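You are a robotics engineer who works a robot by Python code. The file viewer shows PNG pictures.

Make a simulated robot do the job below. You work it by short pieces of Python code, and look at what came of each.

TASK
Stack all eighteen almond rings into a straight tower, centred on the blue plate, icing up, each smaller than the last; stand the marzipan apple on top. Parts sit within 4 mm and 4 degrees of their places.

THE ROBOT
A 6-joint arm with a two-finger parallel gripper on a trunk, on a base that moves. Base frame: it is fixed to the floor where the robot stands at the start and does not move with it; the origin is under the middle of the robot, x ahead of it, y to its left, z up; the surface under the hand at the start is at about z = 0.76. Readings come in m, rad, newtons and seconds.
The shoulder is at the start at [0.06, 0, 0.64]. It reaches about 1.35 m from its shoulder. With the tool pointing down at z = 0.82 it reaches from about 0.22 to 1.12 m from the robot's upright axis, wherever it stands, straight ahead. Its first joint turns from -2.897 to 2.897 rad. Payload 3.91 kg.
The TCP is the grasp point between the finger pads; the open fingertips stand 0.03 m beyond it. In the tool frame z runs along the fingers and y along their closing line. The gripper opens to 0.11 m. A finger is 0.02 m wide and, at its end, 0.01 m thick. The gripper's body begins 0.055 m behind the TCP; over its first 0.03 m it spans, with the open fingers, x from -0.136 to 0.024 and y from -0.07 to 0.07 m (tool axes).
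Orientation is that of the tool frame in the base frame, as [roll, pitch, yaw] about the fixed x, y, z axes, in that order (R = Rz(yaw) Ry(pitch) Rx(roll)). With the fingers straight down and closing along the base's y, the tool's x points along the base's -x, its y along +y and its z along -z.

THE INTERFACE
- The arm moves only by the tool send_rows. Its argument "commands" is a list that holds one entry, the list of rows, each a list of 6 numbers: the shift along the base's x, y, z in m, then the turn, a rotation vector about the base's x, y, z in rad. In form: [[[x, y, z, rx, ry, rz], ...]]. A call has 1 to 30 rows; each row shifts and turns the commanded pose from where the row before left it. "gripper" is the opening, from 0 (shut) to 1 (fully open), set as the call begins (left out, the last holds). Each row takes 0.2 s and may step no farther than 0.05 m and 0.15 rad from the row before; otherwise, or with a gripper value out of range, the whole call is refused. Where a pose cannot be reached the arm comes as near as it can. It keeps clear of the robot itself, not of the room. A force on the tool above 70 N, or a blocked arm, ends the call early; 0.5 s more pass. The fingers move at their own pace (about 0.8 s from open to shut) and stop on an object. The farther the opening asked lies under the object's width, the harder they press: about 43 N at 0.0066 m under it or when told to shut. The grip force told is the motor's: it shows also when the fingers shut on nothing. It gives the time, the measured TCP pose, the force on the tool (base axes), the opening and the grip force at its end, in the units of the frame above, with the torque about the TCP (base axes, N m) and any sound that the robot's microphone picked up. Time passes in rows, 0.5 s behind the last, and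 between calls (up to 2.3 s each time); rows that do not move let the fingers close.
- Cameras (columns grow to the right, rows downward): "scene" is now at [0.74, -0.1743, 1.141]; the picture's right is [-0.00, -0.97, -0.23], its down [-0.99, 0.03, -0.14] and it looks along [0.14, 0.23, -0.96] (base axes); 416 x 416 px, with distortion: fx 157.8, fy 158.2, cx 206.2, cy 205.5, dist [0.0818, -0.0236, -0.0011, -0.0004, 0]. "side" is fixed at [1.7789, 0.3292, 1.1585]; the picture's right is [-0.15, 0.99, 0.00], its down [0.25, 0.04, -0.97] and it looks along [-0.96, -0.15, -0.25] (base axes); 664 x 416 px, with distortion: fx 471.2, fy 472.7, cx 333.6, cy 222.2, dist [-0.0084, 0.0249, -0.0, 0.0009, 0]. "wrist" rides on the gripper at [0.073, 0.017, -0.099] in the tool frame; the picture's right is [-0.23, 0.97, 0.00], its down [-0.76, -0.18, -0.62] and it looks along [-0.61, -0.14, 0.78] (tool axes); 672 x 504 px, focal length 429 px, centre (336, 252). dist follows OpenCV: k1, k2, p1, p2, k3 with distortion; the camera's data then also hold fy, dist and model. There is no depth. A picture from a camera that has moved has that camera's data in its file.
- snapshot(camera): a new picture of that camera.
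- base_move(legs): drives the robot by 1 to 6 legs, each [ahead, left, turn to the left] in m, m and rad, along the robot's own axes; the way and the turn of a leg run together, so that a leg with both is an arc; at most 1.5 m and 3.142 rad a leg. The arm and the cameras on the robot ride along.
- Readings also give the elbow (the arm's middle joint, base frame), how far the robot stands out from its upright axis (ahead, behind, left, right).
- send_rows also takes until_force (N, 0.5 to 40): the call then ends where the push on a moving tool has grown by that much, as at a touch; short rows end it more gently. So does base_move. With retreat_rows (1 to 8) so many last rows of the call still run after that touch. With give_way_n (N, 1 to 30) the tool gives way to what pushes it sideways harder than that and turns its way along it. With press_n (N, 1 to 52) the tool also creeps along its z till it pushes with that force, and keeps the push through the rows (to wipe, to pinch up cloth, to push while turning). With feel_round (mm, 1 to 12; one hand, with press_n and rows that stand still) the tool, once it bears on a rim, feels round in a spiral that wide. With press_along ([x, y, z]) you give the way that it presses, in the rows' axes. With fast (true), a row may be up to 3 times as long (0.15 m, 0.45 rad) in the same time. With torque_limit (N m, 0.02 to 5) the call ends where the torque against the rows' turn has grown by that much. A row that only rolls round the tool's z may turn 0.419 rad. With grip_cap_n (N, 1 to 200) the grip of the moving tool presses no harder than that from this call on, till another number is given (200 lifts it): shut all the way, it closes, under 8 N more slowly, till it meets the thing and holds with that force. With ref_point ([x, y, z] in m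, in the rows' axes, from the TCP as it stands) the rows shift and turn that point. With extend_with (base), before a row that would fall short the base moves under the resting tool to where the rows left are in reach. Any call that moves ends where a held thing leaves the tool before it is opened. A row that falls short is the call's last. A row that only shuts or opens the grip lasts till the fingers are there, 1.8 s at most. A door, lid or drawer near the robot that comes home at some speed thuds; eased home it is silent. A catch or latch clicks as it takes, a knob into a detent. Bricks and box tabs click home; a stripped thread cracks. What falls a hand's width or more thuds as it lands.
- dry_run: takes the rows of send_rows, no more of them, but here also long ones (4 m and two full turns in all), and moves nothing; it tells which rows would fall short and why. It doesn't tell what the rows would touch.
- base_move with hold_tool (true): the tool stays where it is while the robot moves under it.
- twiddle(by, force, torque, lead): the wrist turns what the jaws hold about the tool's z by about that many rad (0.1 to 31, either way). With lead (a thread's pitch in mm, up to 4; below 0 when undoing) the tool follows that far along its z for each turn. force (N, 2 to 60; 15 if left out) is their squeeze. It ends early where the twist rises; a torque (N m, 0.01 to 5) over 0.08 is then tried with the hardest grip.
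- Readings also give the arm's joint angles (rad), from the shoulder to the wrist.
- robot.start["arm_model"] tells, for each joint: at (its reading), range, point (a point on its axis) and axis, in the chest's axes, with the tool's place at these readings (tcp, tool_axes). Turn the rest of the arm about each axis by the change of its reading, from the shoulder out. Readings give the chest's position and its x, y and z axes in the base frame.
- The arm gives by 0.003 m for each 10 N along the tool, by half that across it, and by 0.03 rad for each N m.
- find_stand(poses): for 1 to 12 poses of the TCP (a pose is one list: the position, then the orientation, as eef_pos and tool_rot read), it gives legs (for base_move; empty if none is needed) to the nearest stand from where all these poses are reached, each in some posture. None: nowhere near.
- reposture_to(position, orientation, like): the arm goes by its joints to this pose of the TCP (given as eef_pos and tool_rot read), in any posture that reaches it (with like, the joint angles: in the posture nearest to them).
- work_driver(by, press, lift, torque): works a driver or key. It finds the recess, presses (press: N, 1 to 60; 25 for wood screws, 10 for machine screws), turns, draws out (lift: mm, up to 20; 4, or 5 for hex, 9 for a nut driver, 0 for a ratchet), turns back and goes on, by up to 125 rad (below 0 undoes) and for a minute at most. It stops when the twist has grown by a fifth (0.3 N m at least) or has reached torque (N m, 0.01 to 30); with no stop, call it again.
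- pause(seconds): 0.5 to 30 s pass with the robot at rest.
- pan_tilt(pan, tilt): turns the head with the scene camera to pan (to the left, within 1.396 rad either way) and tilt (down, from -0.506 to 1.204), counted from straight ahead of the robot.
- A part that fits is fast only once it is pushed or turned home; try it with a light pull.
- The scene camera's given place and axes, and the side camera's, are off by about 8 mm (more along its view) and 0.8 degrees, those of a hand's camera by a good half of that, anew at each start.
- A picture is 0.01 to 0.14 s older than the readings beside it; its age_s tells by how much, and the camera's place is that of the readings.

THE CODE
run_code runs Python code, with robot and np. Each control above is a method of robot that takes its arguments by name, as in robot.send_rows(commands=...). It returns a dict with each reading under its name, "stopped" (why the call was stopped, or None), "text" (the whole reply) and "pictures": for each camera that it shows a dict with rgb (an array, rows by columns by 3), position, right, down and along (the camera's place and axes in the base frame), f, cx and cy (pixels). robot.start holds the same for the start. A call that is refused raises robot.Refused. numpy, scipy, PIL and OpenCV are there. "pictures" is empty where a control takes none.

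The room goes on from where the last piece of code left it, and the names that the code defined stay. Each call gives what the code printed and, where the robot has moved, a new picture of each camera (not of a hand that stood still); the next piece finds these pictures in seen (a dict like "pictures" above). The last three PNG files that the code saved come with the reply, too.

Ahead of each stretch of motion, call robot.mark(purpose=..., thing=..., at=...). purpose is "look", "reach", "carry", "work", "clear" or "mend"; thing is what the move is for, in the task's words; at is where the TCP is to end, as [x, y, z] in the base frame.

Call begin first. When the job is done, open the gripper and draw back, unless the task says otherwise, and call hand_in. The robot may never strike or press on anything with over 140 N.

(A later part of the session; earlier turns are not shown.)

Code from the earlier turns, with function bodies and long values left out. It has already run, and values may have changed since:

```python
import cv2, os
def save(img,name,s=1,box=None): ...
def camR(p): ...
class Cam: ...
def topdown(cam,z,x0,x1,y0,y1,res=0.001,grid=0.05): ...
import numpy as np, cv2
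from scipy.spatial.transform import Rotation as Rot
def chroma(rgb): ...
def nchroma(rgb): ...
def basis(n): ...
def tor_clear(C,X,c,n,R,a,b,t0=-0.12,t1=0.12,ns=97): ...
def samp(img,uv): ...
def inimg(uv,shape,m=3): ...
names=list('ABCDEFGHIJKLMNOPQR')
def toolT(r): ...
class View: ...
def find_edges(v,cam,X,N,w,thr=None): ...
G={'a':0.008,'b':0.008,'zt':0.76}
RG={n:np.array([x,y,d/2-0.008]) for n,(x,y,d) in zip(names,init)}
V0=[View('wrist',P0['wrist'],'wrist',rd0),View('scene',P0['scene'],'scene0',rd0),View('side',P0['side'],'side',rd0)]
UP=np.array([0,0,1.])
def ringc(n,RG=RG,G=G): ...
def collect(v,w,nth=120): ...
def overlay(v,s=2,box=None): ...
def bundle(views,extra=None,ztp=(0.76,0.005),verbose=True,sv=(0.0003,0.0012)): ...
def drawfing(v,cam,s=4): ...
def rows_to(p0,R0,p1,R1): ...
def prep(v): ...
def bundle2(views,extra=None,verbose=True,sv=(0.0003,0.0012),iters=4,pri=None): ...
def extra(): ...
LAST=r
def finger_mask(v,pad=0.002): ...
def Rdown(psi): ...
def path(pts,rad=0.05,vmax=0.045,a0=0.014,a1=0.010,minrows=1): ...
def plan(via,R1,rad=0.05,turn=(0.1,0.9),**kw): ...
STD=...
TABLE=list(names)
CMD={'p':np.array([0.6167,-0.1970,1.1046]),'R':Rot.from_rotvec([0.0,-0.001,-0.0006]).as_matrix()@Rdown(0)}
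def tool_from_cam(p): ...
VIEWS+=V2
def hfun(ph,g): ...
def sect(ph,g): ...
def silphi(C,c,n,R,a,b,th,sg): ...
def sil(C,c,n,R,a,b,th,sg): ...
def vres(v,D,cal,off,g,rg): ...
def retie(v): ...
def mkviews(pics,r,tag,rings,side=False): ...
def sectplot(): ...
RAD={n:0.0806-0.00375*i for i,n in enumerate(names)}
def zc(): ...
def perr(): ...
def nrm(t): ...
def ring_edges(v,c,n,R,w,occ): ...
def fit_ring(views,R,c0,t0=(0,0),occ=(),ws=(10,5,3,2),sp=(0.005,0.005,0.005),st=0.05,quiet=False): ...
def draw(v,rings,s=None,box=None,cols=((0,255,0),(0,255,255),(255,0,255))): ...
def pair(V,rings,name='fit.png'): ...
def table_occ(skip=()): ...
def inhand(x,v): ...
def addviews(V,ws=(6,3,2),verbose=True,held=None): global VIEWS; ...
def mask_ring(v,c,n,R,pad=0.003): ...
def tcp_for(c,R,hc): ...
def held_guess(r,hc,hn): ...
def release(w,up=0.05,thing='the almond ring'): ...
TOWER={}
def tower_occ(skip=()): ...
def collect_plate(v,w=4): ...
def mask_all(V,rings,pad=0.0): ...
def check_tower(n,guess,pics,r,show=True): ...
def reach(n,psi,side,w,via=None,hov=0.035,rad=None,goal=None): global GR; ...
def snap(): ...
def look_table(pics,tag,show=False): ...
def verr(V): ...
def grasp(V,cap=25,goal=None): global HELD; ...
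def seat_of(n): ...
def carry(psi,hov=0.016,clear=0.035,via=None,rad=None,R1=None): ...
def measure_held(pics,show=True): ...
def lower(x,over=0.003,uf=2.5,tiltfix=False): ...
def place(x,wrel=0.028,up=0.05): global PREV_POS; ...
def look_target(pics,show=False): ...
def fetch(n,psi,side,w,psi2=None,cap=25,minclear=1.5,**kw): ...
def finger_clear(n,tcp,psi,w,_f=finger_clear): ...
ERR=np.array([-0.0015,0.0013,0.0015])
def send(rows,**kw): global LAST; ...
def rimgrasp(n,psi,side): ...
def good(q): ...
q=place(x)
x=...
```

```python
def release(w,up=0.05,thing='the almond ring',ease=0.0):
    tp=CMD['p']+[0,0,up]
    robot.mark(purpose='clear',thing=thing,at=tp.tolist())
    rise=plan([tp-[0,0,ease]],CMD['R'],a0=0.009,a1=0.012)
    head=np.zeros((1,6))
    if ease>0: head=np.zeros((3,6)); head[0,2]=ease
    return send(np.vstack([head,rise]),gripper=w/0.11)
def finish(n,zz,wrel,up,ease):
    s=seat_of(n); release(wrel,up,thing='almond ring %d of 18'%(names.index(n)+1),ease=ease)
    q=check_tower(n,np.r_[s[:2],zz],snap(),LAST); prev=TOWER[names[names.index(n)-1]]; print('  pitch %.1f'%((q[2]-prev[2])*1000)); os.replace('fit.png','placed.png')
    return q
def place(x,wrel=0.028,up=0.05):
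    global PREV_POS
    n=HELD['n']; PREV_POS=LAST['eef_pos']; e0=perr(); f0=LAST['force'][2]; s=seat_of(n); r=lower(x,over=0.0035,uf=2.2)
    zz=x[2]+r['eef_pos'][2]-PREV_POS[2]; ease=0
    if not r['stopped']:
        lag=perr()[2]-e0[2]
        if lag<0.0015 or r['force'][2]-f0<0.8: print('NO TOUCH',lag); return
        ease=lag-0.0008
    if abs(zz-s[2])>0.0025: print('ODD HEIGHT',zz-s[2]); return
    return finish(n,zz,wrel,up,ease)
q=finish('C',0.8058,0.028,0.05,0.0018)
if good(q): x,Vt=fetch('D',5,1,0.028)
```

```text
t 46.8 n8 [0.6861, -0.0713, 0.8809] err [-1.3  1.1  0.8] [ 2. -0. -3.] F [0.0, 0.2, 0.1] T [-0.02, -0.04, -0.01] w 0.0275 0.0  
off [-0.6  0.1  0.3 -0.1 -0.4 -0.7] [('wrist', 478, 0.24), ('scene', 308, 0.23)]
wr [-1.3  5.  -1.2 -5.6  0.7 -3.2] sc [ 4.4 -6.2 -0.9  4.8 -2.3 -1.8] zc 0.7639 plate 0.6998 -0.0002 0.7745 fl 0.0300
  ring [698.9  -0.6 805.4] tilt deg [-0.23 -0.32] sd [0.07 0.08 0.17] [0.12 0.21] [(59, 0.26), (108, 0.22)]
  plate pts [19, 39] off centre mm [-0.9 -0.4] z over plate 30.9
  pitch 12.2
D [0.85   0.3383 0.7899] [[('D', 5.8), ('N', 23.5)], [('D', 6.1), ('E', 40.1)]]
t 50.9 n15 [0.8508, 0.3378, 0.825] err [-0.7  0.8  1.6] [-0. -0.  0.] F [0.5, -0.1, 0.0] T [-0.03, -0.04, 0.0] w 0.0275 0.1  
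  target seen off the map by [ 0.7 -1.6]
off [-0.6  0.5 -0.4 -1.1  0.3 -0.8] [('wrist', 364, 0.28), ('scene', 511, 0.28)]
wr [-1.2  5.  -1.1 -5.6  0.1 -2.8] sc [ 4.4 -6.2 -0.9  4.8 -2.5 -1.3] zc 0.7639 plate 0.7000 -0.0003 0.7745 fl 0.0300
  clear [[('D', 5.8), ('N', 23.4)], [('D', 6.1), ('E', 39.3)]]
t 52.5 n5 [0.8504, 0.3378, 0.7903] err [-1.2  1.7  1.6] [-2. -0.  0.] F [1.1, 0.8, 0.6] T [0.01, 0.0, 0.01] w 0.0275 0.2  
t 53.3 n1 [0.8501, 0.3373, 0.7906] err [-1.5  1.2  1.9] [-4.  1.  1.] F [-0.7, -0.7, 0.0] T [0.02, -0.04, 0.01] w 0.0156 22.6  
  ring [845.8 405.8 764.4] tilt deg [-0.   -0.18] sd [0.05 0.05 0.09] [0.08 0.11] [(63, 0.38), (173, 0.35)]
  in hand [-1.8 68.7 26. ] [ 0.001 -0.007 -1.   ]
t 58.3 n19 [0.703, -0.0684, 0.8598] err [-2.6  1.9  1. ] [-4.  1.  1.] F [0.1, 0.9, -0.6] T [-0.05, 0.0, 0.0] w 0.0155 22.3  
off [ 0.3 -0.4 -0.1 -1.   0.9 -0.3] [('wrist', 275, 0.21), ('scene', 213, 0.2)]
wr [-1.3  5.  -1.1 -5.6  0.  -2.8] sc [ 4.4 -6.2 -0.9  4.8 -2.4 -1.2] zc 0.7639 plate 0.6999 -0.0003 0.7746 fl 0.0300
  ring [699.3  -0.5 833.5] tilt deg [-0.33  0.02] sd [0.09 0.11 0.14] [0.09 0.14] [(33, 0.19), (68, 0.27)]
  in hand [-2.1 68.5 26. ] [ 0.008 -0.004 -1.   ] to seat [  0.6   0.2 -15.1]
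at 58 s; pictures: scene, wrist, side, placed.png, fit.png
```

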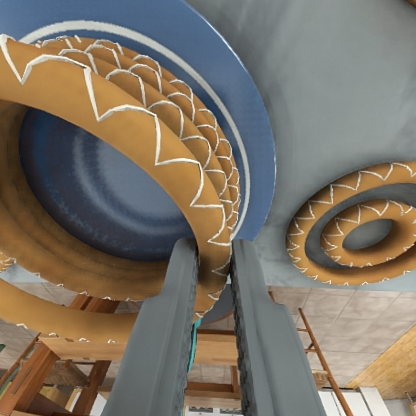

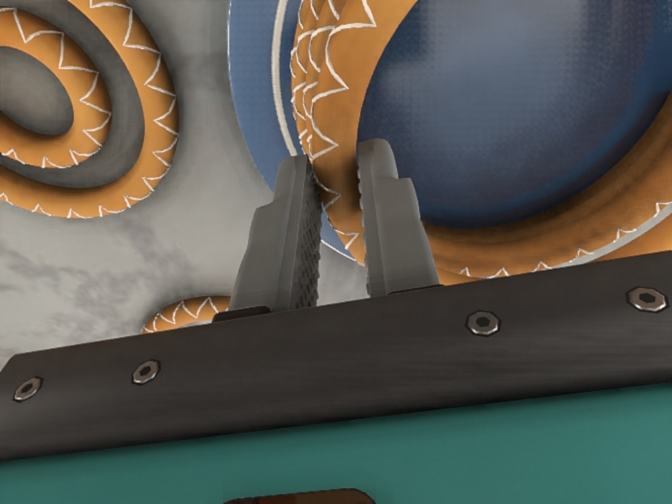

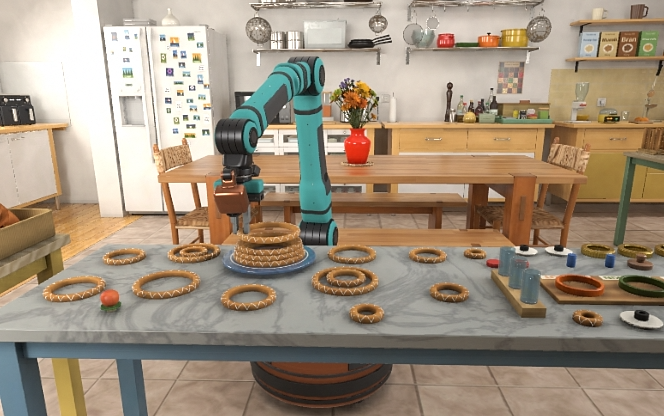

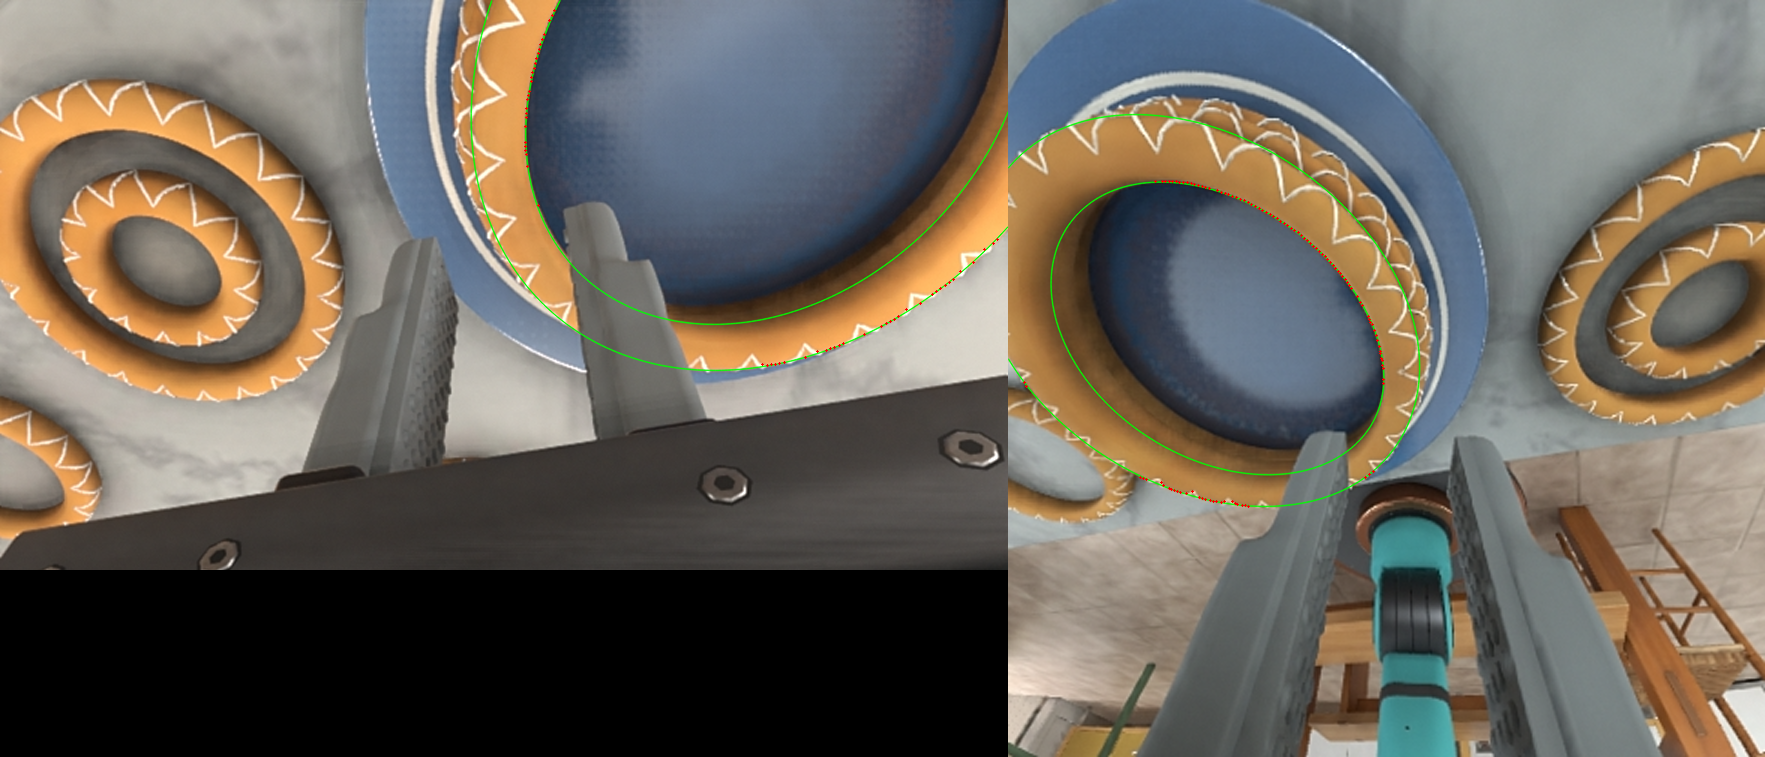

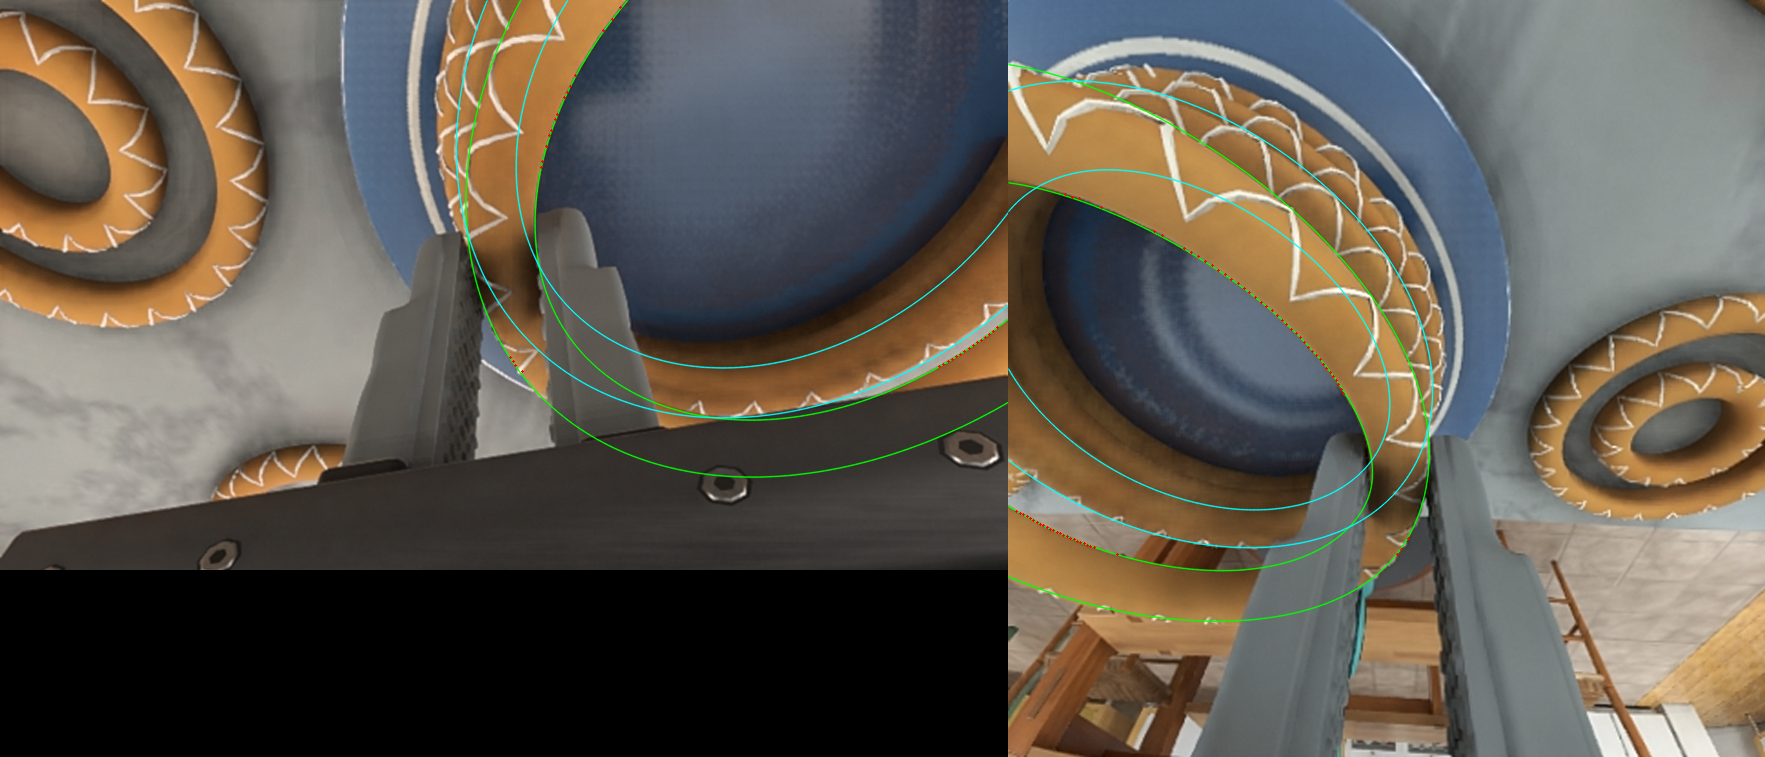

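```python
def boxpts(x,y,z,step=0.012):
    g=[np.linspace(a,b,max(2,int(abs(b-a)/step)+2)) for a,b in (x,y,z)]; P=np.stack(np.meshgrid(*g,indexing='ij'),-1).reshape(-1,3)
    on=np.zeros(len(P),bool)
    for j in range(3): on|=(P[:,j]==g[j][0])|(P[:,j]==g[j][-1])
    return P[on]
def hand_parts(w,held=None):
    H={'fingers':np.vstack([boxpts((-.01,.01),(s*w/2,s*(w/2+.01)),(0.005,0.03)) for s in (1,-1)]+[boxpts((-.011,.011),(s*w/2,s*(w/2+.019)),(-0.055,0.005)) for s in (1,-1)]),
       'body':boxpts((-.03,.03),(-.07,.07),(-.11,-.052)),'head':boxpts((-.14,-.03),(-.05,.05),(-.17,-.026)),'cam':boxpts((.03,.105),(-.012,.046),(-.14,-.078))}
    if held is not None:
        th=np.linspace(0,2*np.pi,40,endpoint=False); R=held[1]
        H['held']=np.vstack([np.c_[(R+d)*np.cos(th),(R+d)*np.sin(th),np.full(40,0.006)]+held[0] for d in (-.0075,.0075)])
    return H
OBST=[]   # upright cylinders: name,x,y,r,top
def clear_pts(P,skip=()):
    out={}
    cyl=[('tower',G['px'],G['py'],RAD[n]+0.0085,x[2]+0.0075) for n,x in TOWER.items()]+[('plate',G['px'],G['py'],0.114,0.7745)]+OBST+[(n,RG[n][0],RG[n][1],RAD[n]+.008,0.7715) for n in TABLE]
    for nm,cx,cy,r,top in cyl:
        if nm in skip: continue
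        a=np.hypot(P[:,0]-cx,P[:,1]-cy)-r; b=P[:,2]-top
        d=np.where((a<0)&(b<0),np.maximum(a,b),np.hypot(np.maximum(a,0),np.maximum(b,0))).min(); out[nm]=min(out.get(nm,9),d)
    return out
def forearm(p,R):
    w=p-R[:,2]*0.205; s=np.array([0.06,0,0.64]); v=w-s; L=np.linalg.norm(v); l1,l2=0.595,0.549
    h=np.array([v[0],v[1],0]); h/=np.linalg.norm(h); el=np.arctan2(v[2],v@h)+np.arccos(np.clip((l1*l1+L*L-l2*l2)/(2*l1*L),-1,1))
    e=s+l1*(np.cos(el)*h+np.sin(el)*UP); return w+np.linspace(0,1,30)[:,None]*(e-w)
def check(rows,w,held=None,skip=(),first=1):
    H=hand_parts(w,held); p,R=CMD['p']+ERR,CMD['R'].copy(); best={}
    for i,row in enumerate(rows):
        for f in (0.5,1):
            pp=p+f*row[:3]; RR=Rot.from_rotvec(f*row[3:]).as_matrix()@R
            if i<first: continue
            for k,Pt in list(H.items())+[('arm',None)]:
                c=clear_pts(Pt@RR.T+pp,skip) if k!='arm' else {o:d-0.065 for o,d in clear_pts(forearm(pp,RR),skip).items()}
                o=min(c,key=c.get)
                if k not in best or c[o]<best[k][0]: best[k]=(c[o],o,i)
        p,R=pp,RR
    print('  clearance',', '.join('%s %.0f(%s r%d)'%(k,d*1000,o,i) for k,(d,o,i) in best.items())); return min(b[0] for b in best.values())
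def reach(n,psi,side,w,via=None,hov=0.035,rad=None,goal=None,R1=None,dry=False,turn=(0.05,0.85)):
    global GR
    g=rimgrasp(n,psi,side) if goal is None else goal; GR=dict(n=n,psi=psi,side=side,w=w); R1=Rdown(psi) if R1 is None else R1
    print(n,np.round(g,4),finger_clear(n,g,psi,w) if n in RG else '')
    if via is None:
        via=[np.r_[g[:2]-ERR[:2],max(CMD['p'][2],g[2]+hov+0.03)]]; h=via[0][2]-g[2]-hov; L=np.linalg.norm(via[0]-CMD['p'])
        for f in (0.8,0.6,0.45,0.3,0.2,0.1):
            rad=[(f*L,max(0.6*h,h-0.03))]; rows=plan(via+[g+[0,0,hov]-ERR],R1,rad=rad,turn=turn,a0=0.012,a1=0.009)
            import io,contextlib
            with contextlib.redirect_stdout(io.StringIO()): c=check(rows,w)
            if c>0.02: break
    else: rows=plan(list(via)+[g+[0,0,hov]-ERR],R1,rad=rad,turn=turn,a0=0.012,a1=0.009)
    c=check(rows,w); check(plan_from(g+[0,0,hov],g,R1),w,skip=tuple(names),first=0) if False else None
    print('  at grasp',{k:(min(cc,key=cc.get),round(min(cc.values())*1000)) for k,Pt in hand_parts(w).items() for cc in [clear_pts(Pt@R1.T+g,tuple(names))]},'arm',round(min(clear_pts(forearm(g,R1)).values())*1000-65))
    if dry: return rows
    assert c>0.015
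    robot.mark(purpose='reach',thing=label(n),at=g.tolist())
    return send(rows,gripper=w/0.11)
def label(n): return 'almond ring %d of 18'%(names.index(n)+1) if n in names else 'the marzipan apple'
def carry(psi,hov=0.016,clear=0.03,via=None,rad=None,R1=None,dry=False,turn=(0.2,0.85)):
    n=HELD['n']; R1=Rdown(psi) if R1 is None else R1; tp=seat_of(n)-R1@HELD['hc']; p=CMD['p']; held=(HELD['hc'],RAD[n]); w=LAST['gripper_width']
    top=tp[2]+hov+clear
    if via is None:
        via=[np.r_[p[:2],top],np.r_[tp[:2]-ERR[:2],top]]; L=np.linalg.norm(via[1]-via[0]); h=top-p[2]
        import io,contextlib
        for f in (0.5,0.4,0.3,0.2,0.12,0.05):
            rad=[(h-0.025,f*L),(min(0.07,0.5*L),clear)]; rows=plan(via+[tp+[0,0,hov]-ERR],R1,rad=rad,turn=turn,vmax=0.042,a0=0.009,a1=0.007)
            with contextlib.redirect_stdout(io.StringIO()): c=check(rows[:-4],w,held,first=3)
            if c>0.02: break
    else: rows=plan(list(via)+[tp+[0,0,hov]-ERR],R1,rad=rad,turn=turn,vmax=0.042,a0=0.009,a1=0.007)
    c=check(rows[:-4],w,held,first=3)
    if dry: return rows
    assert c>0.013
    robot.mark(purpose='carry',thing=label(n)+', onto the tower',at=tp.tolist())
    return send(rows)
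# things on the table that stand high, from the side and scene pictures
cs=V0[2].cam(); print([np.round(cs.hit(np.array(u,float),0.758+h),3) for u,h in (((505,275),0.02),((518,287),0.02),((530.5,302),0.02))])
for u,b in (((507,248),(505,275)),((519,258),(518,287)),((531,271),(530.5,302))):
    B=cs.hit(np.array(b,float),0.778); d=cs.ray(np.array(u,float)); k=np.linalg.norm(B[:2]-cs.t[:2])/np.linalg.norm(d[:2]); top=cs.t[2]+k*d[2]; print(top)
    OBST.append(('tube',B[0]-0.01,B[1],0.025,top+0.005))
OBST.append(('apple',1.008,-0.223,0.025,0.815))
PITCH=0.0127; ERR=np.array([-0.0014,0.0012,0.0012])
q=place(x)
for a in (25,35,45): print(a,finger_clear('E',rimgrasp('E',np.radians(a),1),np.radians(a),0.026))
```

```text
[array([0.769, 0.549, 0.778]), array([0.835, 0.562, 0.778]), array([0.907, 0.57 , 0.778])]
0.839232480557189
0.8396090072877478
0.8392126751199337
t 60.8 n11 [0.7043, -0.0695, 0.8452] err [-1.9  0.5  5.8] [-2.  1.  1.] F [0.2, 0.1, -0.2] T [-0.02, 0.0, -0.05] w 0.0155 21.7 STOP stopped in row 10: the force on the tool changed by as much as was ask 
  ring at touch [700.6  -1.6 818.9]
t 62.7 n6 [0.7042, -0.0694, 0.8947] err [-2.7  2.   0.5] [-2.  1.  1.] F [0.2, -0.1, -0.8] T [0.03, -0.01, 0.0] w 0.0286 0.0  
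off [-0.1  0.7 -0.7  1.3  0.7 -2. ] [('wrist', 324, 0.22), ('scene', 308, 0.22)]
wr [-1.2  5.  -1.1 -5.6 -0.  -2.6] sc [ 4.4 -6.3 -1.   4.8 -2.5 -1.1] zc 0.7639 plate 0.7000 -0.0004 0.7746 fl 0.0300
  ring [700.4  -0.2 817.9] tilt deg [-0.19 -0.56] sd [0.09 0.09 0.21] [0.13 0.23] [(63, 0.3), (93, 0.33)]
  plate pts [24, 38] off centre mm [0.4 0.1] z over plate 43.3
  pitch 12.5
25 [[('E', 4.8), ('M', 5.6)], [('E', 5.1), ('M', 41.5)]]
35 [[('E', 4.8), ('M', 7.7)], [('E', 5.1), ('M', 43.7)]]
45 [[('E', 4.8), ('M', 9.7)], [('E', 5.1), ('M', 45.7)]]
at 63 s; pictures: scene, wrist, side, placed.png
```

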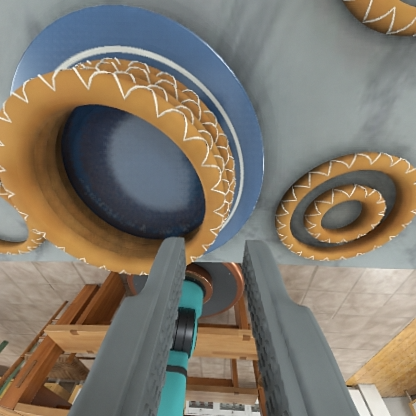

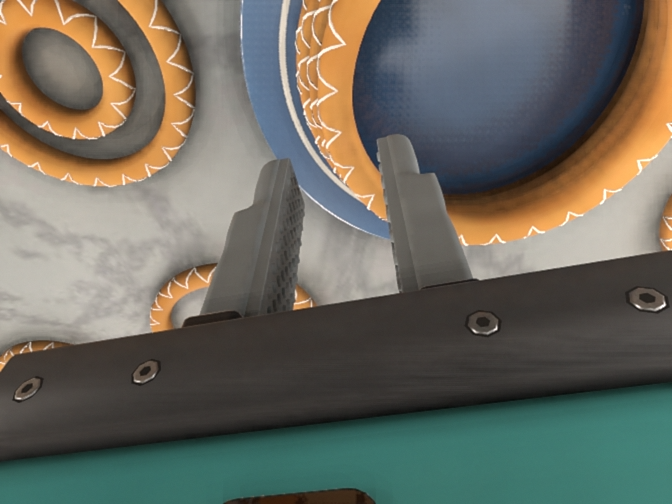

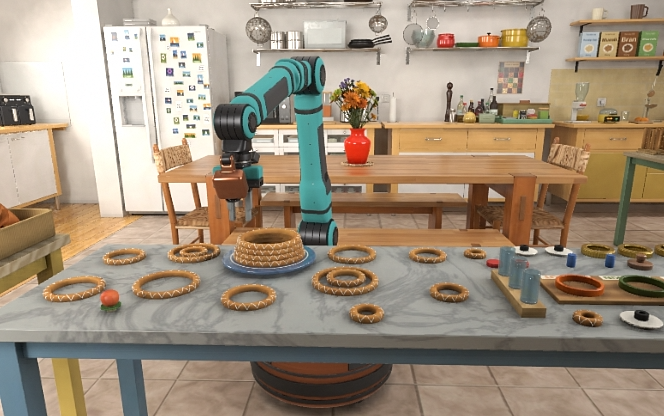

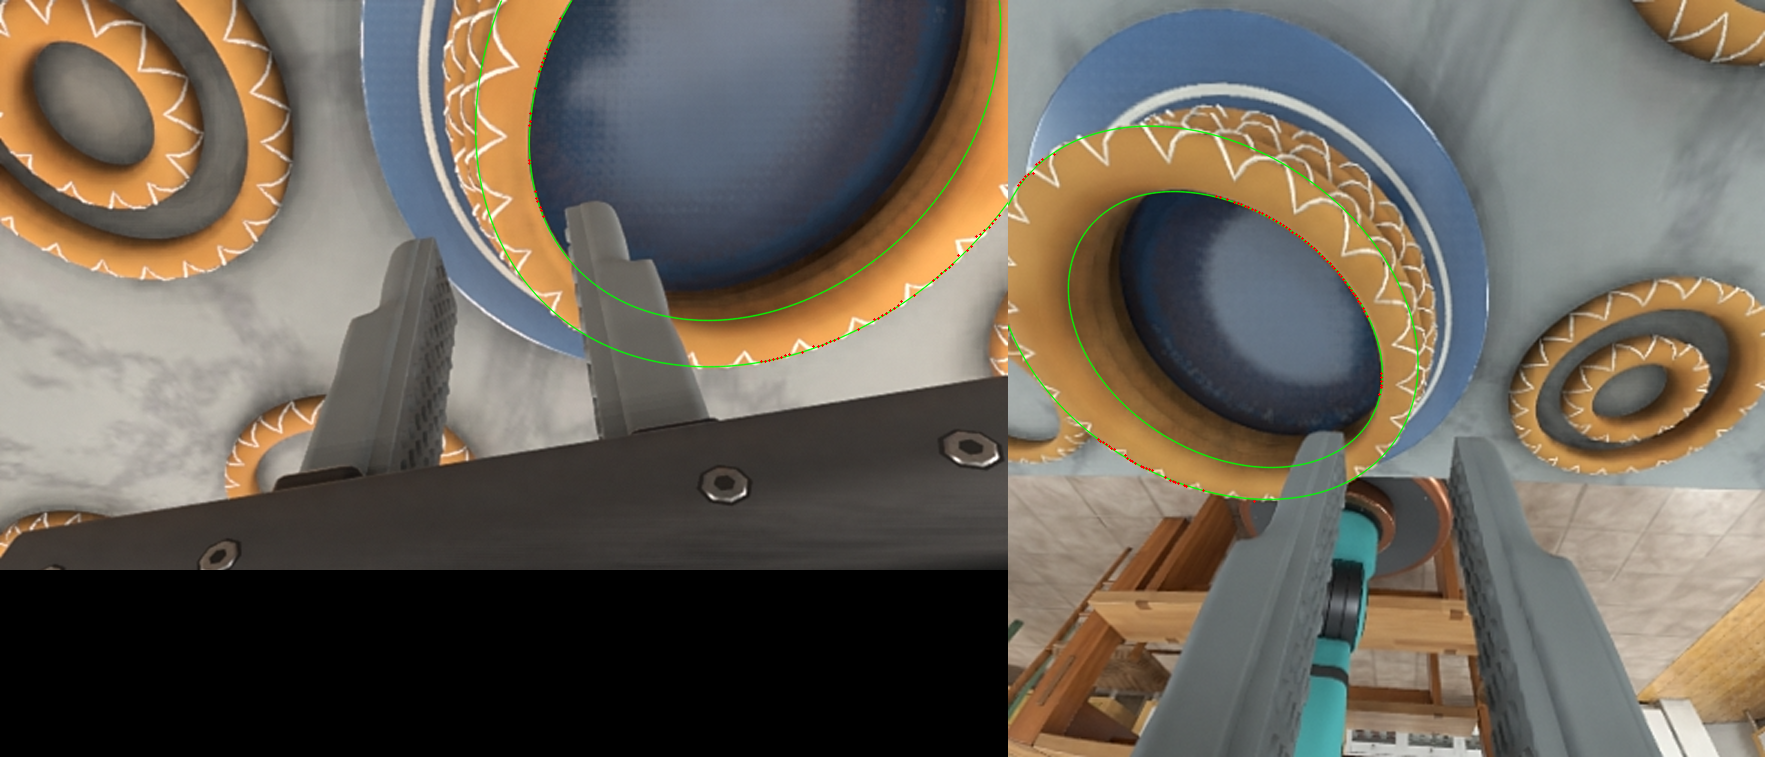

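```python
def okheld(x):
    return x is not None and np.abs(x[3:]).max()<0.03 and np.linalg.norm((seat_of(HELD['n'])-x[:3])[:2])<0.004 and 0.010<x[2]-seat_of(HELD['n'])[2]<0.022
PITCH=0.0126
x,Vt=fetch('E',35,1,0.026,psi2=15)
if okheld(x): q=place(x)
```

```text
E [0.8505 0.1505 0.7899] [[('E', 4.8), ('M', 7.7)], [('E', 5.1), ('M', 43.7)]]
  clearance fingers 23(E r10), body 105(E r10), head 79(E r10), cam 83(tower r10), arm 173(tower r10)
  at grasp {'fingers': ('plate', 86), 'body': ('plate', 94), 'head': ('plate', 132), 'cam': ('tower', 52)} arm 144
t 65.9 n11 [0.8494, 0.1538, 0.8223] err [-2.5  4.5 -1.4] [-1. -2. -1.] F [0.3, -1.0, 0.3] T [0.02, -0.01, 0.0] w 0.0264 0.1  
  target seen off the map by [-0.1 -0.1]
off [ 0.2 -0.1  0.8  0.6 -0.1  1. ] [('wrist', 303, 0.38), ('scene', 426, 0.44)]
wr [-1.2  5.  -1.2 -5.3 -0.1 -2.8] sc [ 4.6 -6.3 -0.9  4.5 -2.6 -1.3] zc 0.7639 plate 0.6999 -0.0004 0.7745 fl 0.0300
  clear [[('E', 4.8), ('M', 7.6)], [('E', 5.1), ('M', 43.6)]]
t 67.3 n5 [0.8501, 0.1493, 0.7895] err [-2.5  3.2 -1. ] [-1. -2. -1.] F [-0.3, 0.1, 0.0] T [-0.01, -0.02, 0.0] w 0.0264 0.2  
t 68.1 n1 [0.8501, 0.1493, 0.7891] err [-2.5  3.2 -1.4] [ 2.  2. -0.] F [-0.2, 0.7, -0.6] T [-0.07, -0.01, 0.03] w 0.0151 24.7  
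  ring [811.7 202.  763.7] tilt deg [ 0.26 -0.43] sd [0.06 0.04 0.08] [0.08 0.1 ] [(93, 0.23), (133, 0.55)]
  in hand [ 1.2 65.1 25.6] [ 0.002 -0.006 -1.   ]
  clearance fingers 46(tower r9), body 120(tower r3), head 101(P r3), cam 102(tower r3), held 43(M r3), arm 188(tower r3)
t 71.8 n14 [0.7169, -0.0618, 0.8712] err [-2.5  2.4  0.3] [ 2.  3. -0.] F [-0.1, -0.4, -0.9] T [-0.06, -0.02, 0.01] w 0.0152 24.2  
off [ 0.2 -0.2 -0.4 -0.2 -1.3  0.5] [('wrist', 220, 0.3), ('scene', 252, 0.31)]
wr [-1.2  5.  -1.2 -5.3 -0.2 -2.8] sc [ 4.6 -6.3 -0.9  4.5 -2.5 -1.2] zc 0.7639 plate 0.6999 -0.0005 0.7745 fl 0.0300
  ring [699.2   0.5 845.8] tilt deg [ 0.41 -0.21] sd [0.16 0.17 0.46] [0.57 0.17] [(29, 0.12), (43, 0.11)]
  in hand [ 1.  65.  25.2] [-0.005 -0.003 -1.   ] to seat [  0.7  -1.  -15.3]
t 74.1 n11 [0.7166, -0.0617, 0.8554] err [-3.5  3.5  3.8] [ 3.  1. -0.] F [-0.1, 0.7, 0.4] T [-0.06, -0.06, 0.01] w 0.0152 24.2 STOP stopped in row 9: the force on the tool changed by as much as was aske 
  ring at touch [698.9   0.6 830. ]
t 76.2 n6 [0.7169, -0.0608, 0.9063] err [-2.2  3.3  1.2] [ 3.  1. -0.] F [0.2, -0.5, 0.4] T [0.01, 0.01, 0.03] w 0.0283 0.0  
off [ 0.5 -1.   0.   0.3 -0.2  0.8] [('wrist', 304, 0.25), ('scene', 273, 0.32)]
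wr [-1.3  5.  -1.3 -5.2 -0.  -2.8] sc [ 4.6 -6.2 -0.9  4.6 -2.4 -1.3] zc 0.7639 plate 0.6998 -0.0004 0.7746 fl 0.0300
  ring [699.2   0.2 830.7] tilt deg [ 0.06 -0.23] sd [0.09 0.12 0.24] [0.17 0.26] [(63, 0.42), (100, 0.18)]
  plate pts [7, 0] off centre mm [-0.6  0.6] z over plate 56.1
  pitch 12.8
at 76 s; pictures: scene, wrist, side, placed.png
```

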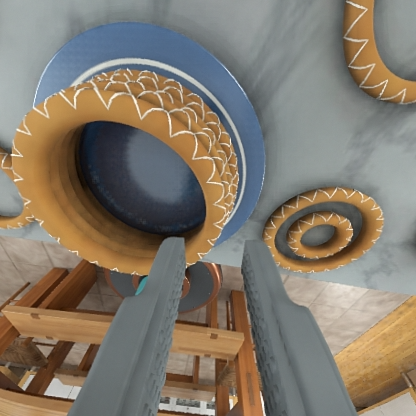

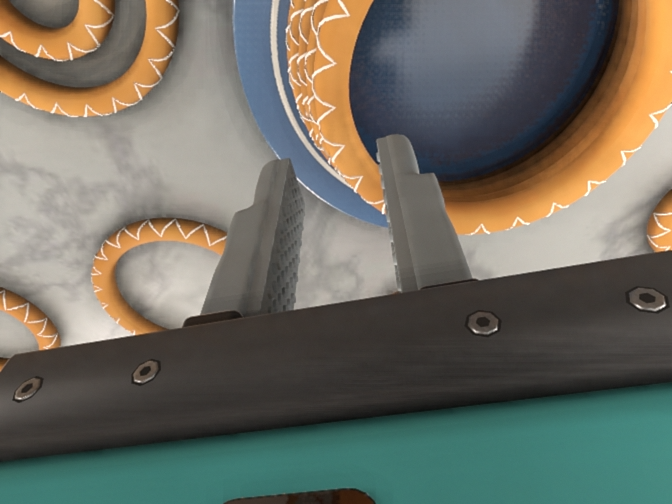

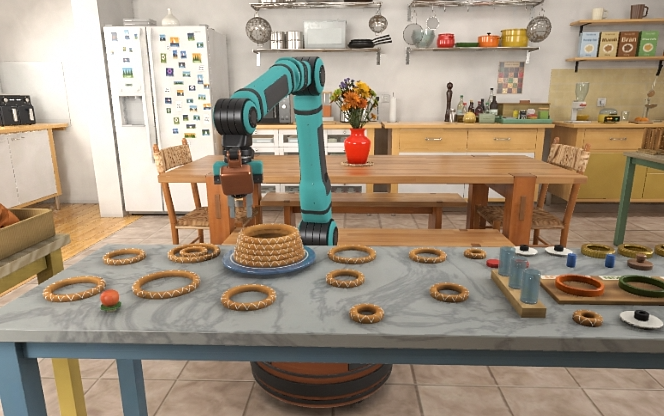

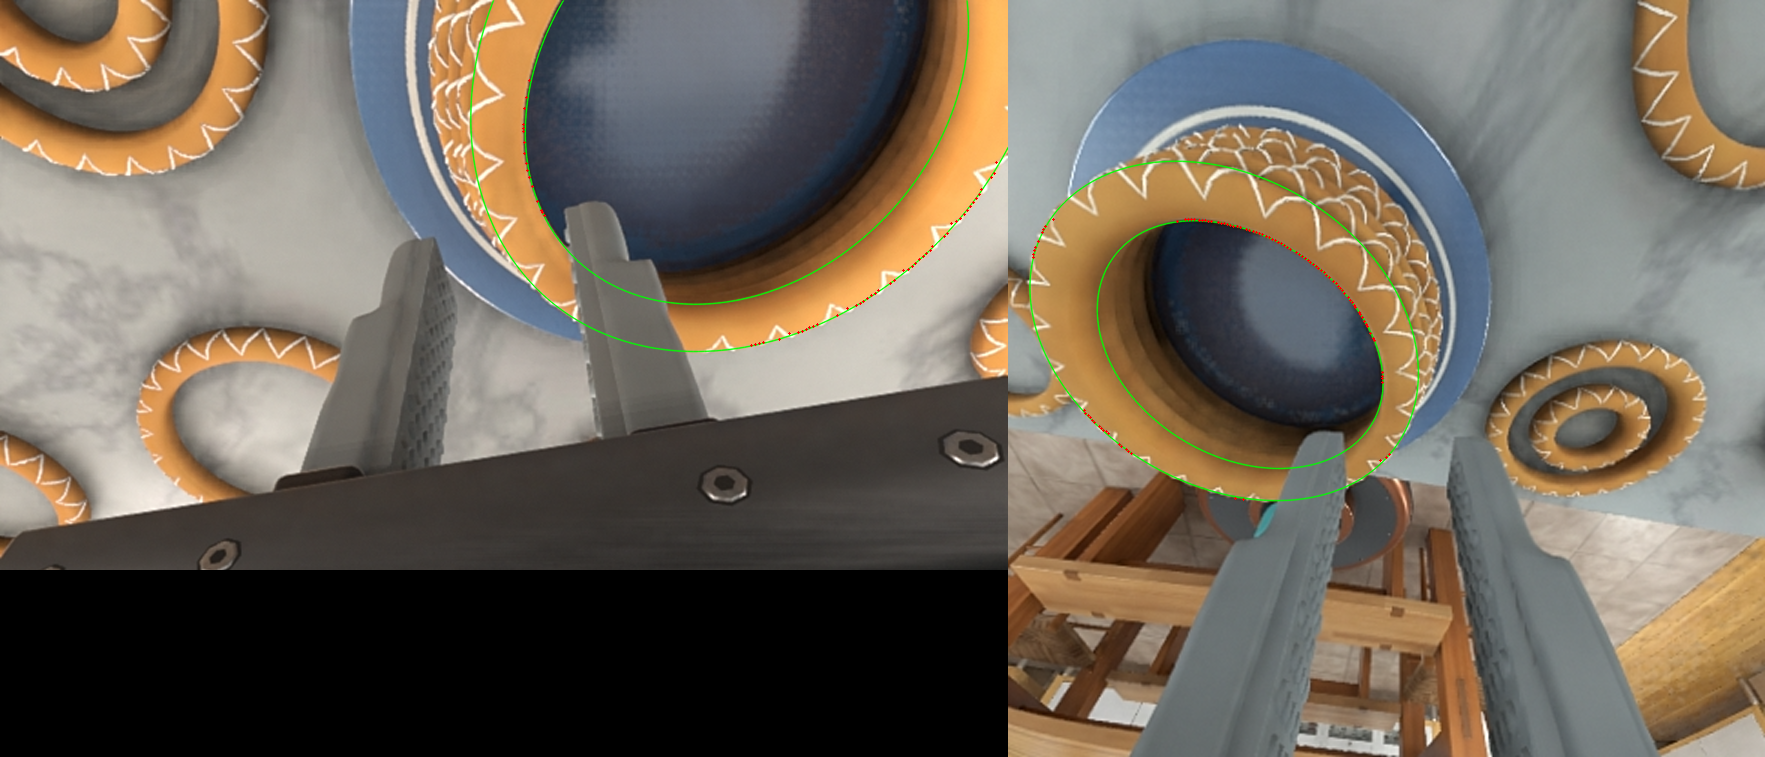

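```python
def rimgrasp(n,psi,side):
    ty=np.array([-np.sin(psi),np.cos(psi)]); q=RG[n][:2]-side*ty*(RAD[n]-0.0003)
    return np.array([q[0],q[1],zc()-0.0036+0.03])
def resync():
    CMD['p']=np.array(LAST['eef_pos'])-ERR
resync()
x,Vt=fetch('F',10,-1,0.03,psi2=-10)
if okheld(x): q=place(x)
print('G-O',np.round((RG['O'][:2]-RG['G'][:2])*1000,2),RG['G'][2],RG['O'][2])
for a in (-10,-20,-30,-40,-50,-60): print(a,finger_clear('G',rimgrasp('G',np.radians(a),-1),np.radians(a),0.021))
```

```text
F [ 0.8772 -0.1159  0.7903] [[('F', 7.1), ('J', 67.0)], [('F', 6.6), ('plate', 101.3)]]
  clearance fingers 24(F r8), body 81(tower r8), head 64(apple r8), cam 75(tower r8), arm 157(tower r8)
  at grasp {'fingers': ('plate', 68), 'body': ('tower', 69), 'head': ('apple', 53), 'cam': ('tower', 47)} arm 129
t 78.4 n9 [0.8769, -0.1163, 0.824] err [-1.7  0.8 -0.1] [-0. -3. -1.] F [-0.6, 0.4, -0.4] T [-0.01, -0.02, 0.0] w 0.0302 0.0  
  target seen off the map by [-0.9  1.1]
off [ 0.6 -0.7  0.6  1.1 -0.4  0.3] [('wrist', 207, 0.28), ('scene', 288, 0.29)]
wr [-1.4  4.9 -1.3 -5.3  0.2 -2.9] sc [ 4.7 -6.2 -1.   4.6 -2.5 -1.4] zc 0.7639 plate 0.6998 -0.0004 0.7746 fl 0.0300
  clear [[('F', 7.1), ('J', 66.7)], [('F', 6.6), ('plate', 101.2)]]
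t 79.7 n5 [0.8774, -0.115, 0.7901] err [-0.8  0.7  0.3] [ 0. -4. -1.] F [0.4, 0.3, -0.1] T [0.02, 0.02, 0.04] w 0.0302 0.0  
t 80.9 n1 [0.8773, -0.1145, 0.79] err [-0.9  1.2  0.2] [-0. -1.  1.] F [0.0, -0.2, 2.3] T [0.03, 0.0, 0.01] w 0.0148 25.3  
  ring [ 885.2 -176.1  763.6] tilt deg [-0.06  0.67] sd [0.03 0.06 0.07] [0.05 0.05] [(276, 0.28), (191, 0.64)]
  in hand [  3.  -62.1  26.4] [-0.002  0.011 -1.   ]
  clearance fingers 47(tower r9), body 90(tower r3), head 82(apple r3), cam 92(tower r3), held 42(apple r3), arm 174(tower r3)
t 84.1 n14 [0.7148, 0.0593, 0.8856] err [-0.1  0.3  1.1] [-1.  2. -0.] F [-1.0, -0.3, -1.1] T [0.06, 0.0, -0.02] w 0.0148 25.3  
off [-0.8  1.1 -0.7  0.1 -0.1  2.2] [('wrist', 158, 0.3), ('scene', 269, 0.66)]
wr [-1.4  4.9 -1.3 -5.4  0.2 -3. ] sc [ 4.7 -6.1 -0.9  4.7 -2.5 -1.5] zc 0.7640 plate 0.6997 -0.0005 0.7747 fl 0.0300
  ring [700.4  -0.1 858.8] tilt deg [0.   0.56] sd [0.05 0.09 0.11] [0.08 0.07] [(175, 0.31), (63, 0.41)]
  in hand [  3.  -61.9  26.2] [ 0.004  0.008 -1.   ] to seat [ -0.6  -0.4 -15.5]
t 86.7 n11 [0.7131, 0.0587, 0.8694] err [-1.2  0.1  4.4] [-3.  3. -0.] F [0.3, -1.1, 1.4] T [0.0, -0.08, 0.01] w 0.0148 25.0 STOP stopped in row 10: the force on the tool changed by as much as was ask 
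  ring at touch [698.7  -0.7 842.6]
t 88.6 n6 [0.7132, 0.0582, 0.9191] err [ 0.  -0.2  0.8] [-3.  3. -0.] F [0.3, 0.9, -0.1] T [0.0, 0.0, 0.01] w 0.028 0.0  
off [-0.6  1.5 -0.3 -1.  -0.8  2.1] [('wrist', 313, 0.21), ('scene', 277, 0.48)]
wr [-1.4  4.8 -1.3 -5.5  0.3 -3.2] sc [ 4.6 -6.  -0.9  4.9 -2.4 -1.6] zc 0.7641 plate 0.6997 -0.0005 0.7747 fl 0.0300
  ring [698.8  -0.5 842.8] tilt deg [0.41 0.82] sd [0.06 0.11 0.25] [0.18 0.19] [(190, 0.5), (100, 0.59)]
  plate pts [0, 0] off centre mm [-1.  0.] z over plate 68.1
  pitch 12.1
G-O [-0.72 -1.64] 0.05816044410252136 0.028268800626970007
-10 [[('G', 2.6), ('plate', 17.4)], [('G', 2.2), ('O', 3.3)]]
-20 [[('G', 2.6), ('plate', 18.2)], [('G', 2.2), ('O', 3.4)]]
-30 [[('G', 2.6), ('plate', 22.7)], [('G', 2.2), ('O', 3.4)]]
-40 [[('G', 2.6), ('plate', 30.4)], [('G', 2.2), ('O', 3.3)]]
-50 [[('G', 2.6), ('O', 34.2)], [('G', 2.2), ('O', 3.2)]]
-60 [[('G', 2.6), ('O', 34.1)], [('G', 2.2), ('O', 3.1)]]
at 89 s; pictures: scene, wrist, side, placed.png
```

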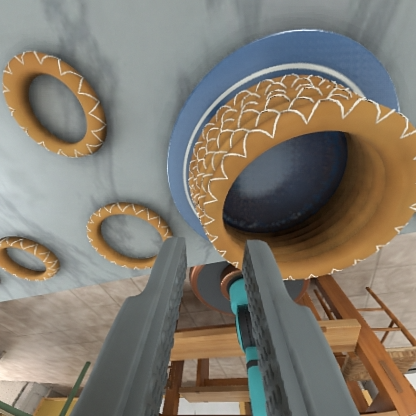

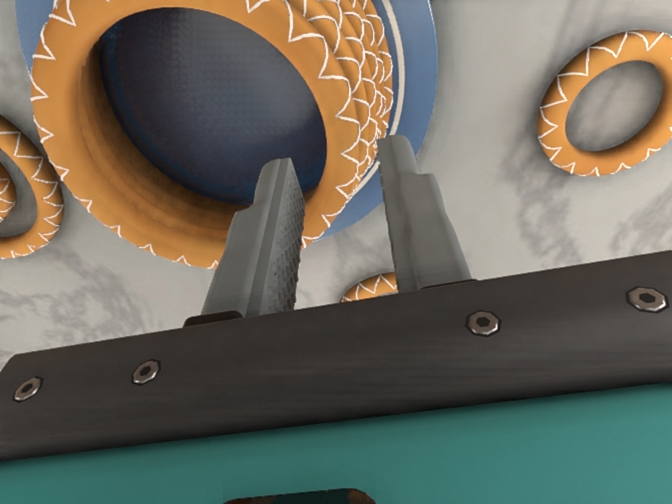

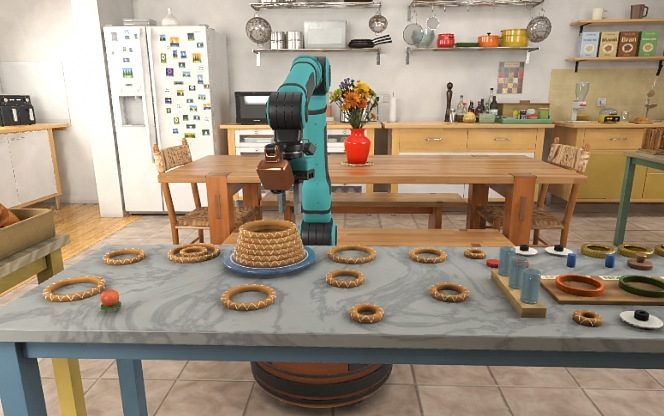

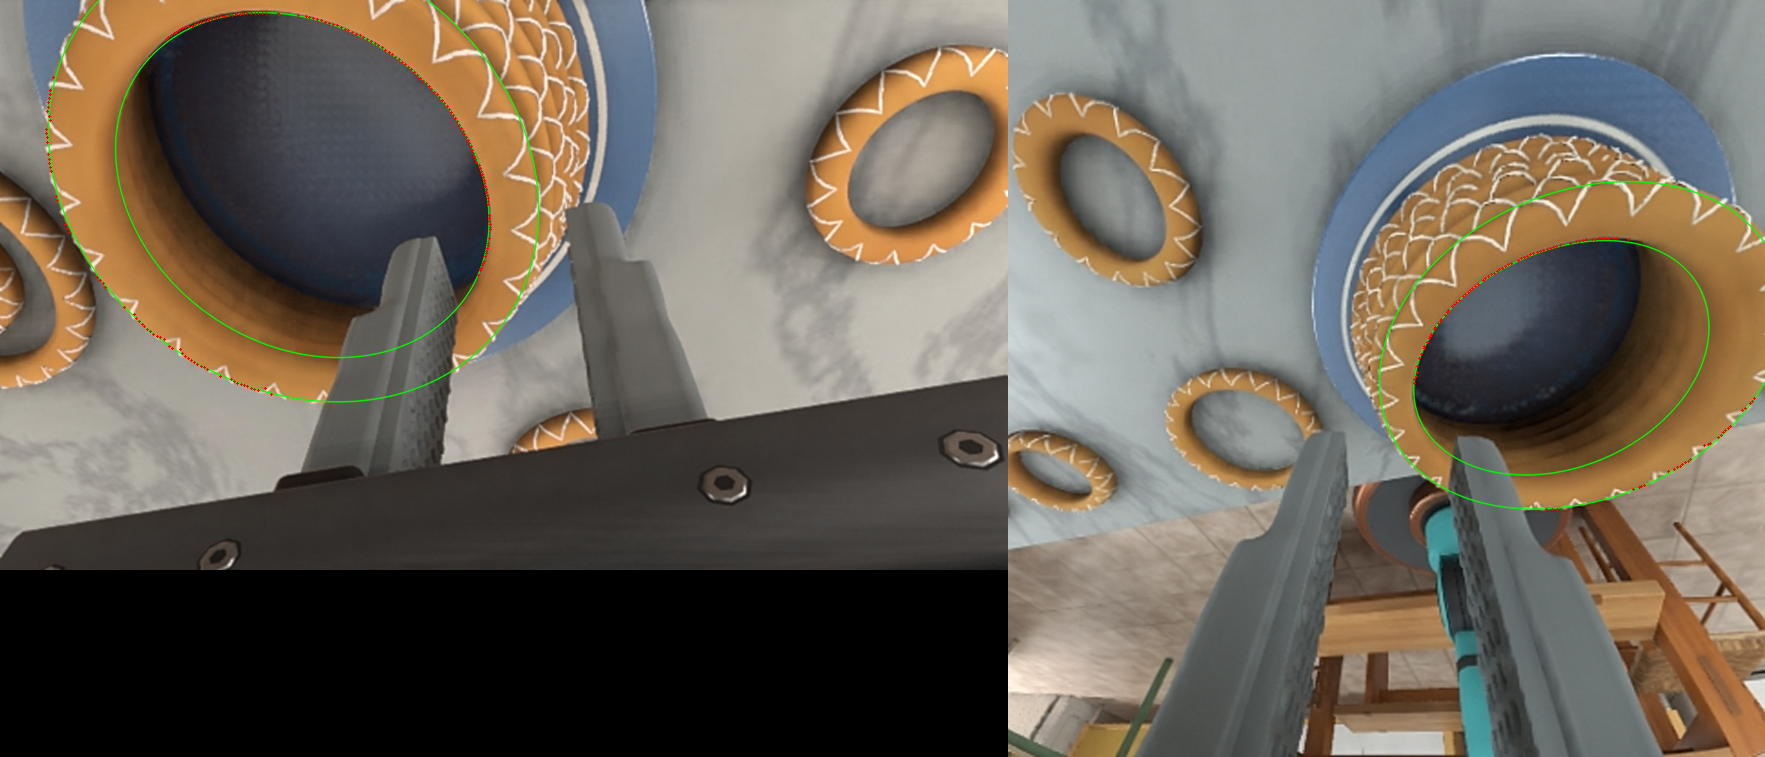

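```python
resync()
for a in (-30,-40,-50,-60): reach('G',np.radians(a),-1,0.022,hov=0.025,dry=True)
```

```text
G [ 0.7078 -0.1596  0.7905] [[('G', 3.1), ('plate', 22.3)], [('G', 2.6), ('O', 2.9)]]
  clearance fingers 14(G r10), body 23(tower r10), head 68(tower r10), cam 47(tower r10), arm 127(tower r10)
  at grasp {'fingers': ('plate', 18), 'body': ('tower', 12), 'head': ('plate', 51), 'cam': ('tower', 25)} arm 105
G [ 0.7161 -0.1654  0.7905] [[('G', 3.1), ('plate', 30.1)], [('G', 2.6), ('O', 2.8)]]
  clearance fingers 14(G r11), body 34(tower r11), head 70(G r11), cam 43(tower r11), arm 130(tower r11)
  at grasp {'fingers': ('plate', 26), 'body': ('tower', 26), 'head': ('plate', 64), 'cam': ('tower', 18)} arm 109
G [ 0.7232 -0.1725  0.7905] [[('G', 3.1), ('O', 34.7)], [('G', 2.6), ('O', 2.7)]]
  clearance fingers 14(G r11), body 52(tower r11), head 70(G r11), cam 43(tower r11), arm 134(tower r11)
  at grasp {'fingers': ('plate', 37), 'body': ('tower', 45), 'head': ('plate', 80), 'cam': ('tower', 18)} arm 113
G [ 0.729  -0.1808  0.7905] [[('G', 3.1), ('O', 34.6)], [('O', 2.6), ('G', 2.6)]]
  clearance fingers 14(G r13), body 73(tower r13), head 70(G r13), cam 43(tower r13), arm 139(tower r13)
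  at grasp {'fingers': ('plate', 51), 'body': ('tower', 65), 'head': ('plate', 97), 'cam': ('tower', 18)} arm 118
at 89 s; pictures: none, as the robot has not moved
```

```python
reach('G',np.radians(-45),-1,0.022,hov=0.028); V=look_target(snap(),show=True)
g=rimgrasp('G',GR['psi'],-1); print(g,finger_clear('G',g,GR['psi'],LAST['gripper_width']),verr(V))
Vt=mkviews(seen if False else snap(),LAST,'G',TABLE)
for a,b in zip(Vt,V): a.off=b.off
for n in 'GO':
    x=fit_ring(Vt,RAD[n],ringc(n),occ=table_occ([n])+tower_occ(),st=0.003); print(n,np.round(inhand(x,Vt[0])[0]*1000,1),np.round(ringc(n)*1000,1))
```

```text
G [ 0.7198 -0.1688  0.7905] [[('G', 3.1), ('O', 34.8)], [('G', 2.6), ('O', 2.8)]]
  clearance fingers 17(G r11), body 43(tower r11), head 73(G r11), cam 46(tower r11), arm 135(tower r11)
  at grasp {'fingers': ('plate', 31), 'body': ('tower', 35), 'head': ('plate', 72), 'cam': ('tower', 18)} arm 111
t 91.4 n12 [0.7203, -0.1672, 0.8181] err [-0.9  2.8  0.8] [ 3. -3. -0.] F [-0.2, -0.1, 0.7] T [-0.01, -0.01, 0.0] w 0.0222 0.0  
  target seen off the map by [-0.1  2.5]
  moved: renewed
off [ 0.1 -1.2 -0.4 -0.3  0.2  0.8] [('wrist', 283, 1.79), ('scene', 274, 0.25)]
wr [-1.2  5.  -1.2 -5.3  0.3 -3.2] sc [ 4.6 -6.1 -1.   5.  -2.9 -1.9] zc 0.7641 plate 0.6999 -0.0003 0.7748 fl 0.0299
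[ 0.71982065 -0.16839346  0.79049842] [[('G', 3.2), ('plate', 34.7)], [('O', 2.7), ('G', 2.7)]] [-0.00074869  0.00165244  0.0004574 ]
  ring [ 679.1 -208.4  764.3] tilt deg [0.19 0.25] sd [0.04 0.05 0.11] [0.08 0.08] [(396, 0.32), (172, 0.82)]
G [  0.9 -57.7  53.2] [ 678.9 -209.3  764.1]
  ring [ 678.3 -210.3  764.2] tilt deg [0.12 0.18] sd [0.11 0.14 0.22] [0.16 0.16] [(251, 1.13), (147, 0.88)]
O [  0.1 -59.6  53.3] [ 678.3 -211.1  764.1]
at 91 s; pictures: scene, wrist, side, tgt.png
```

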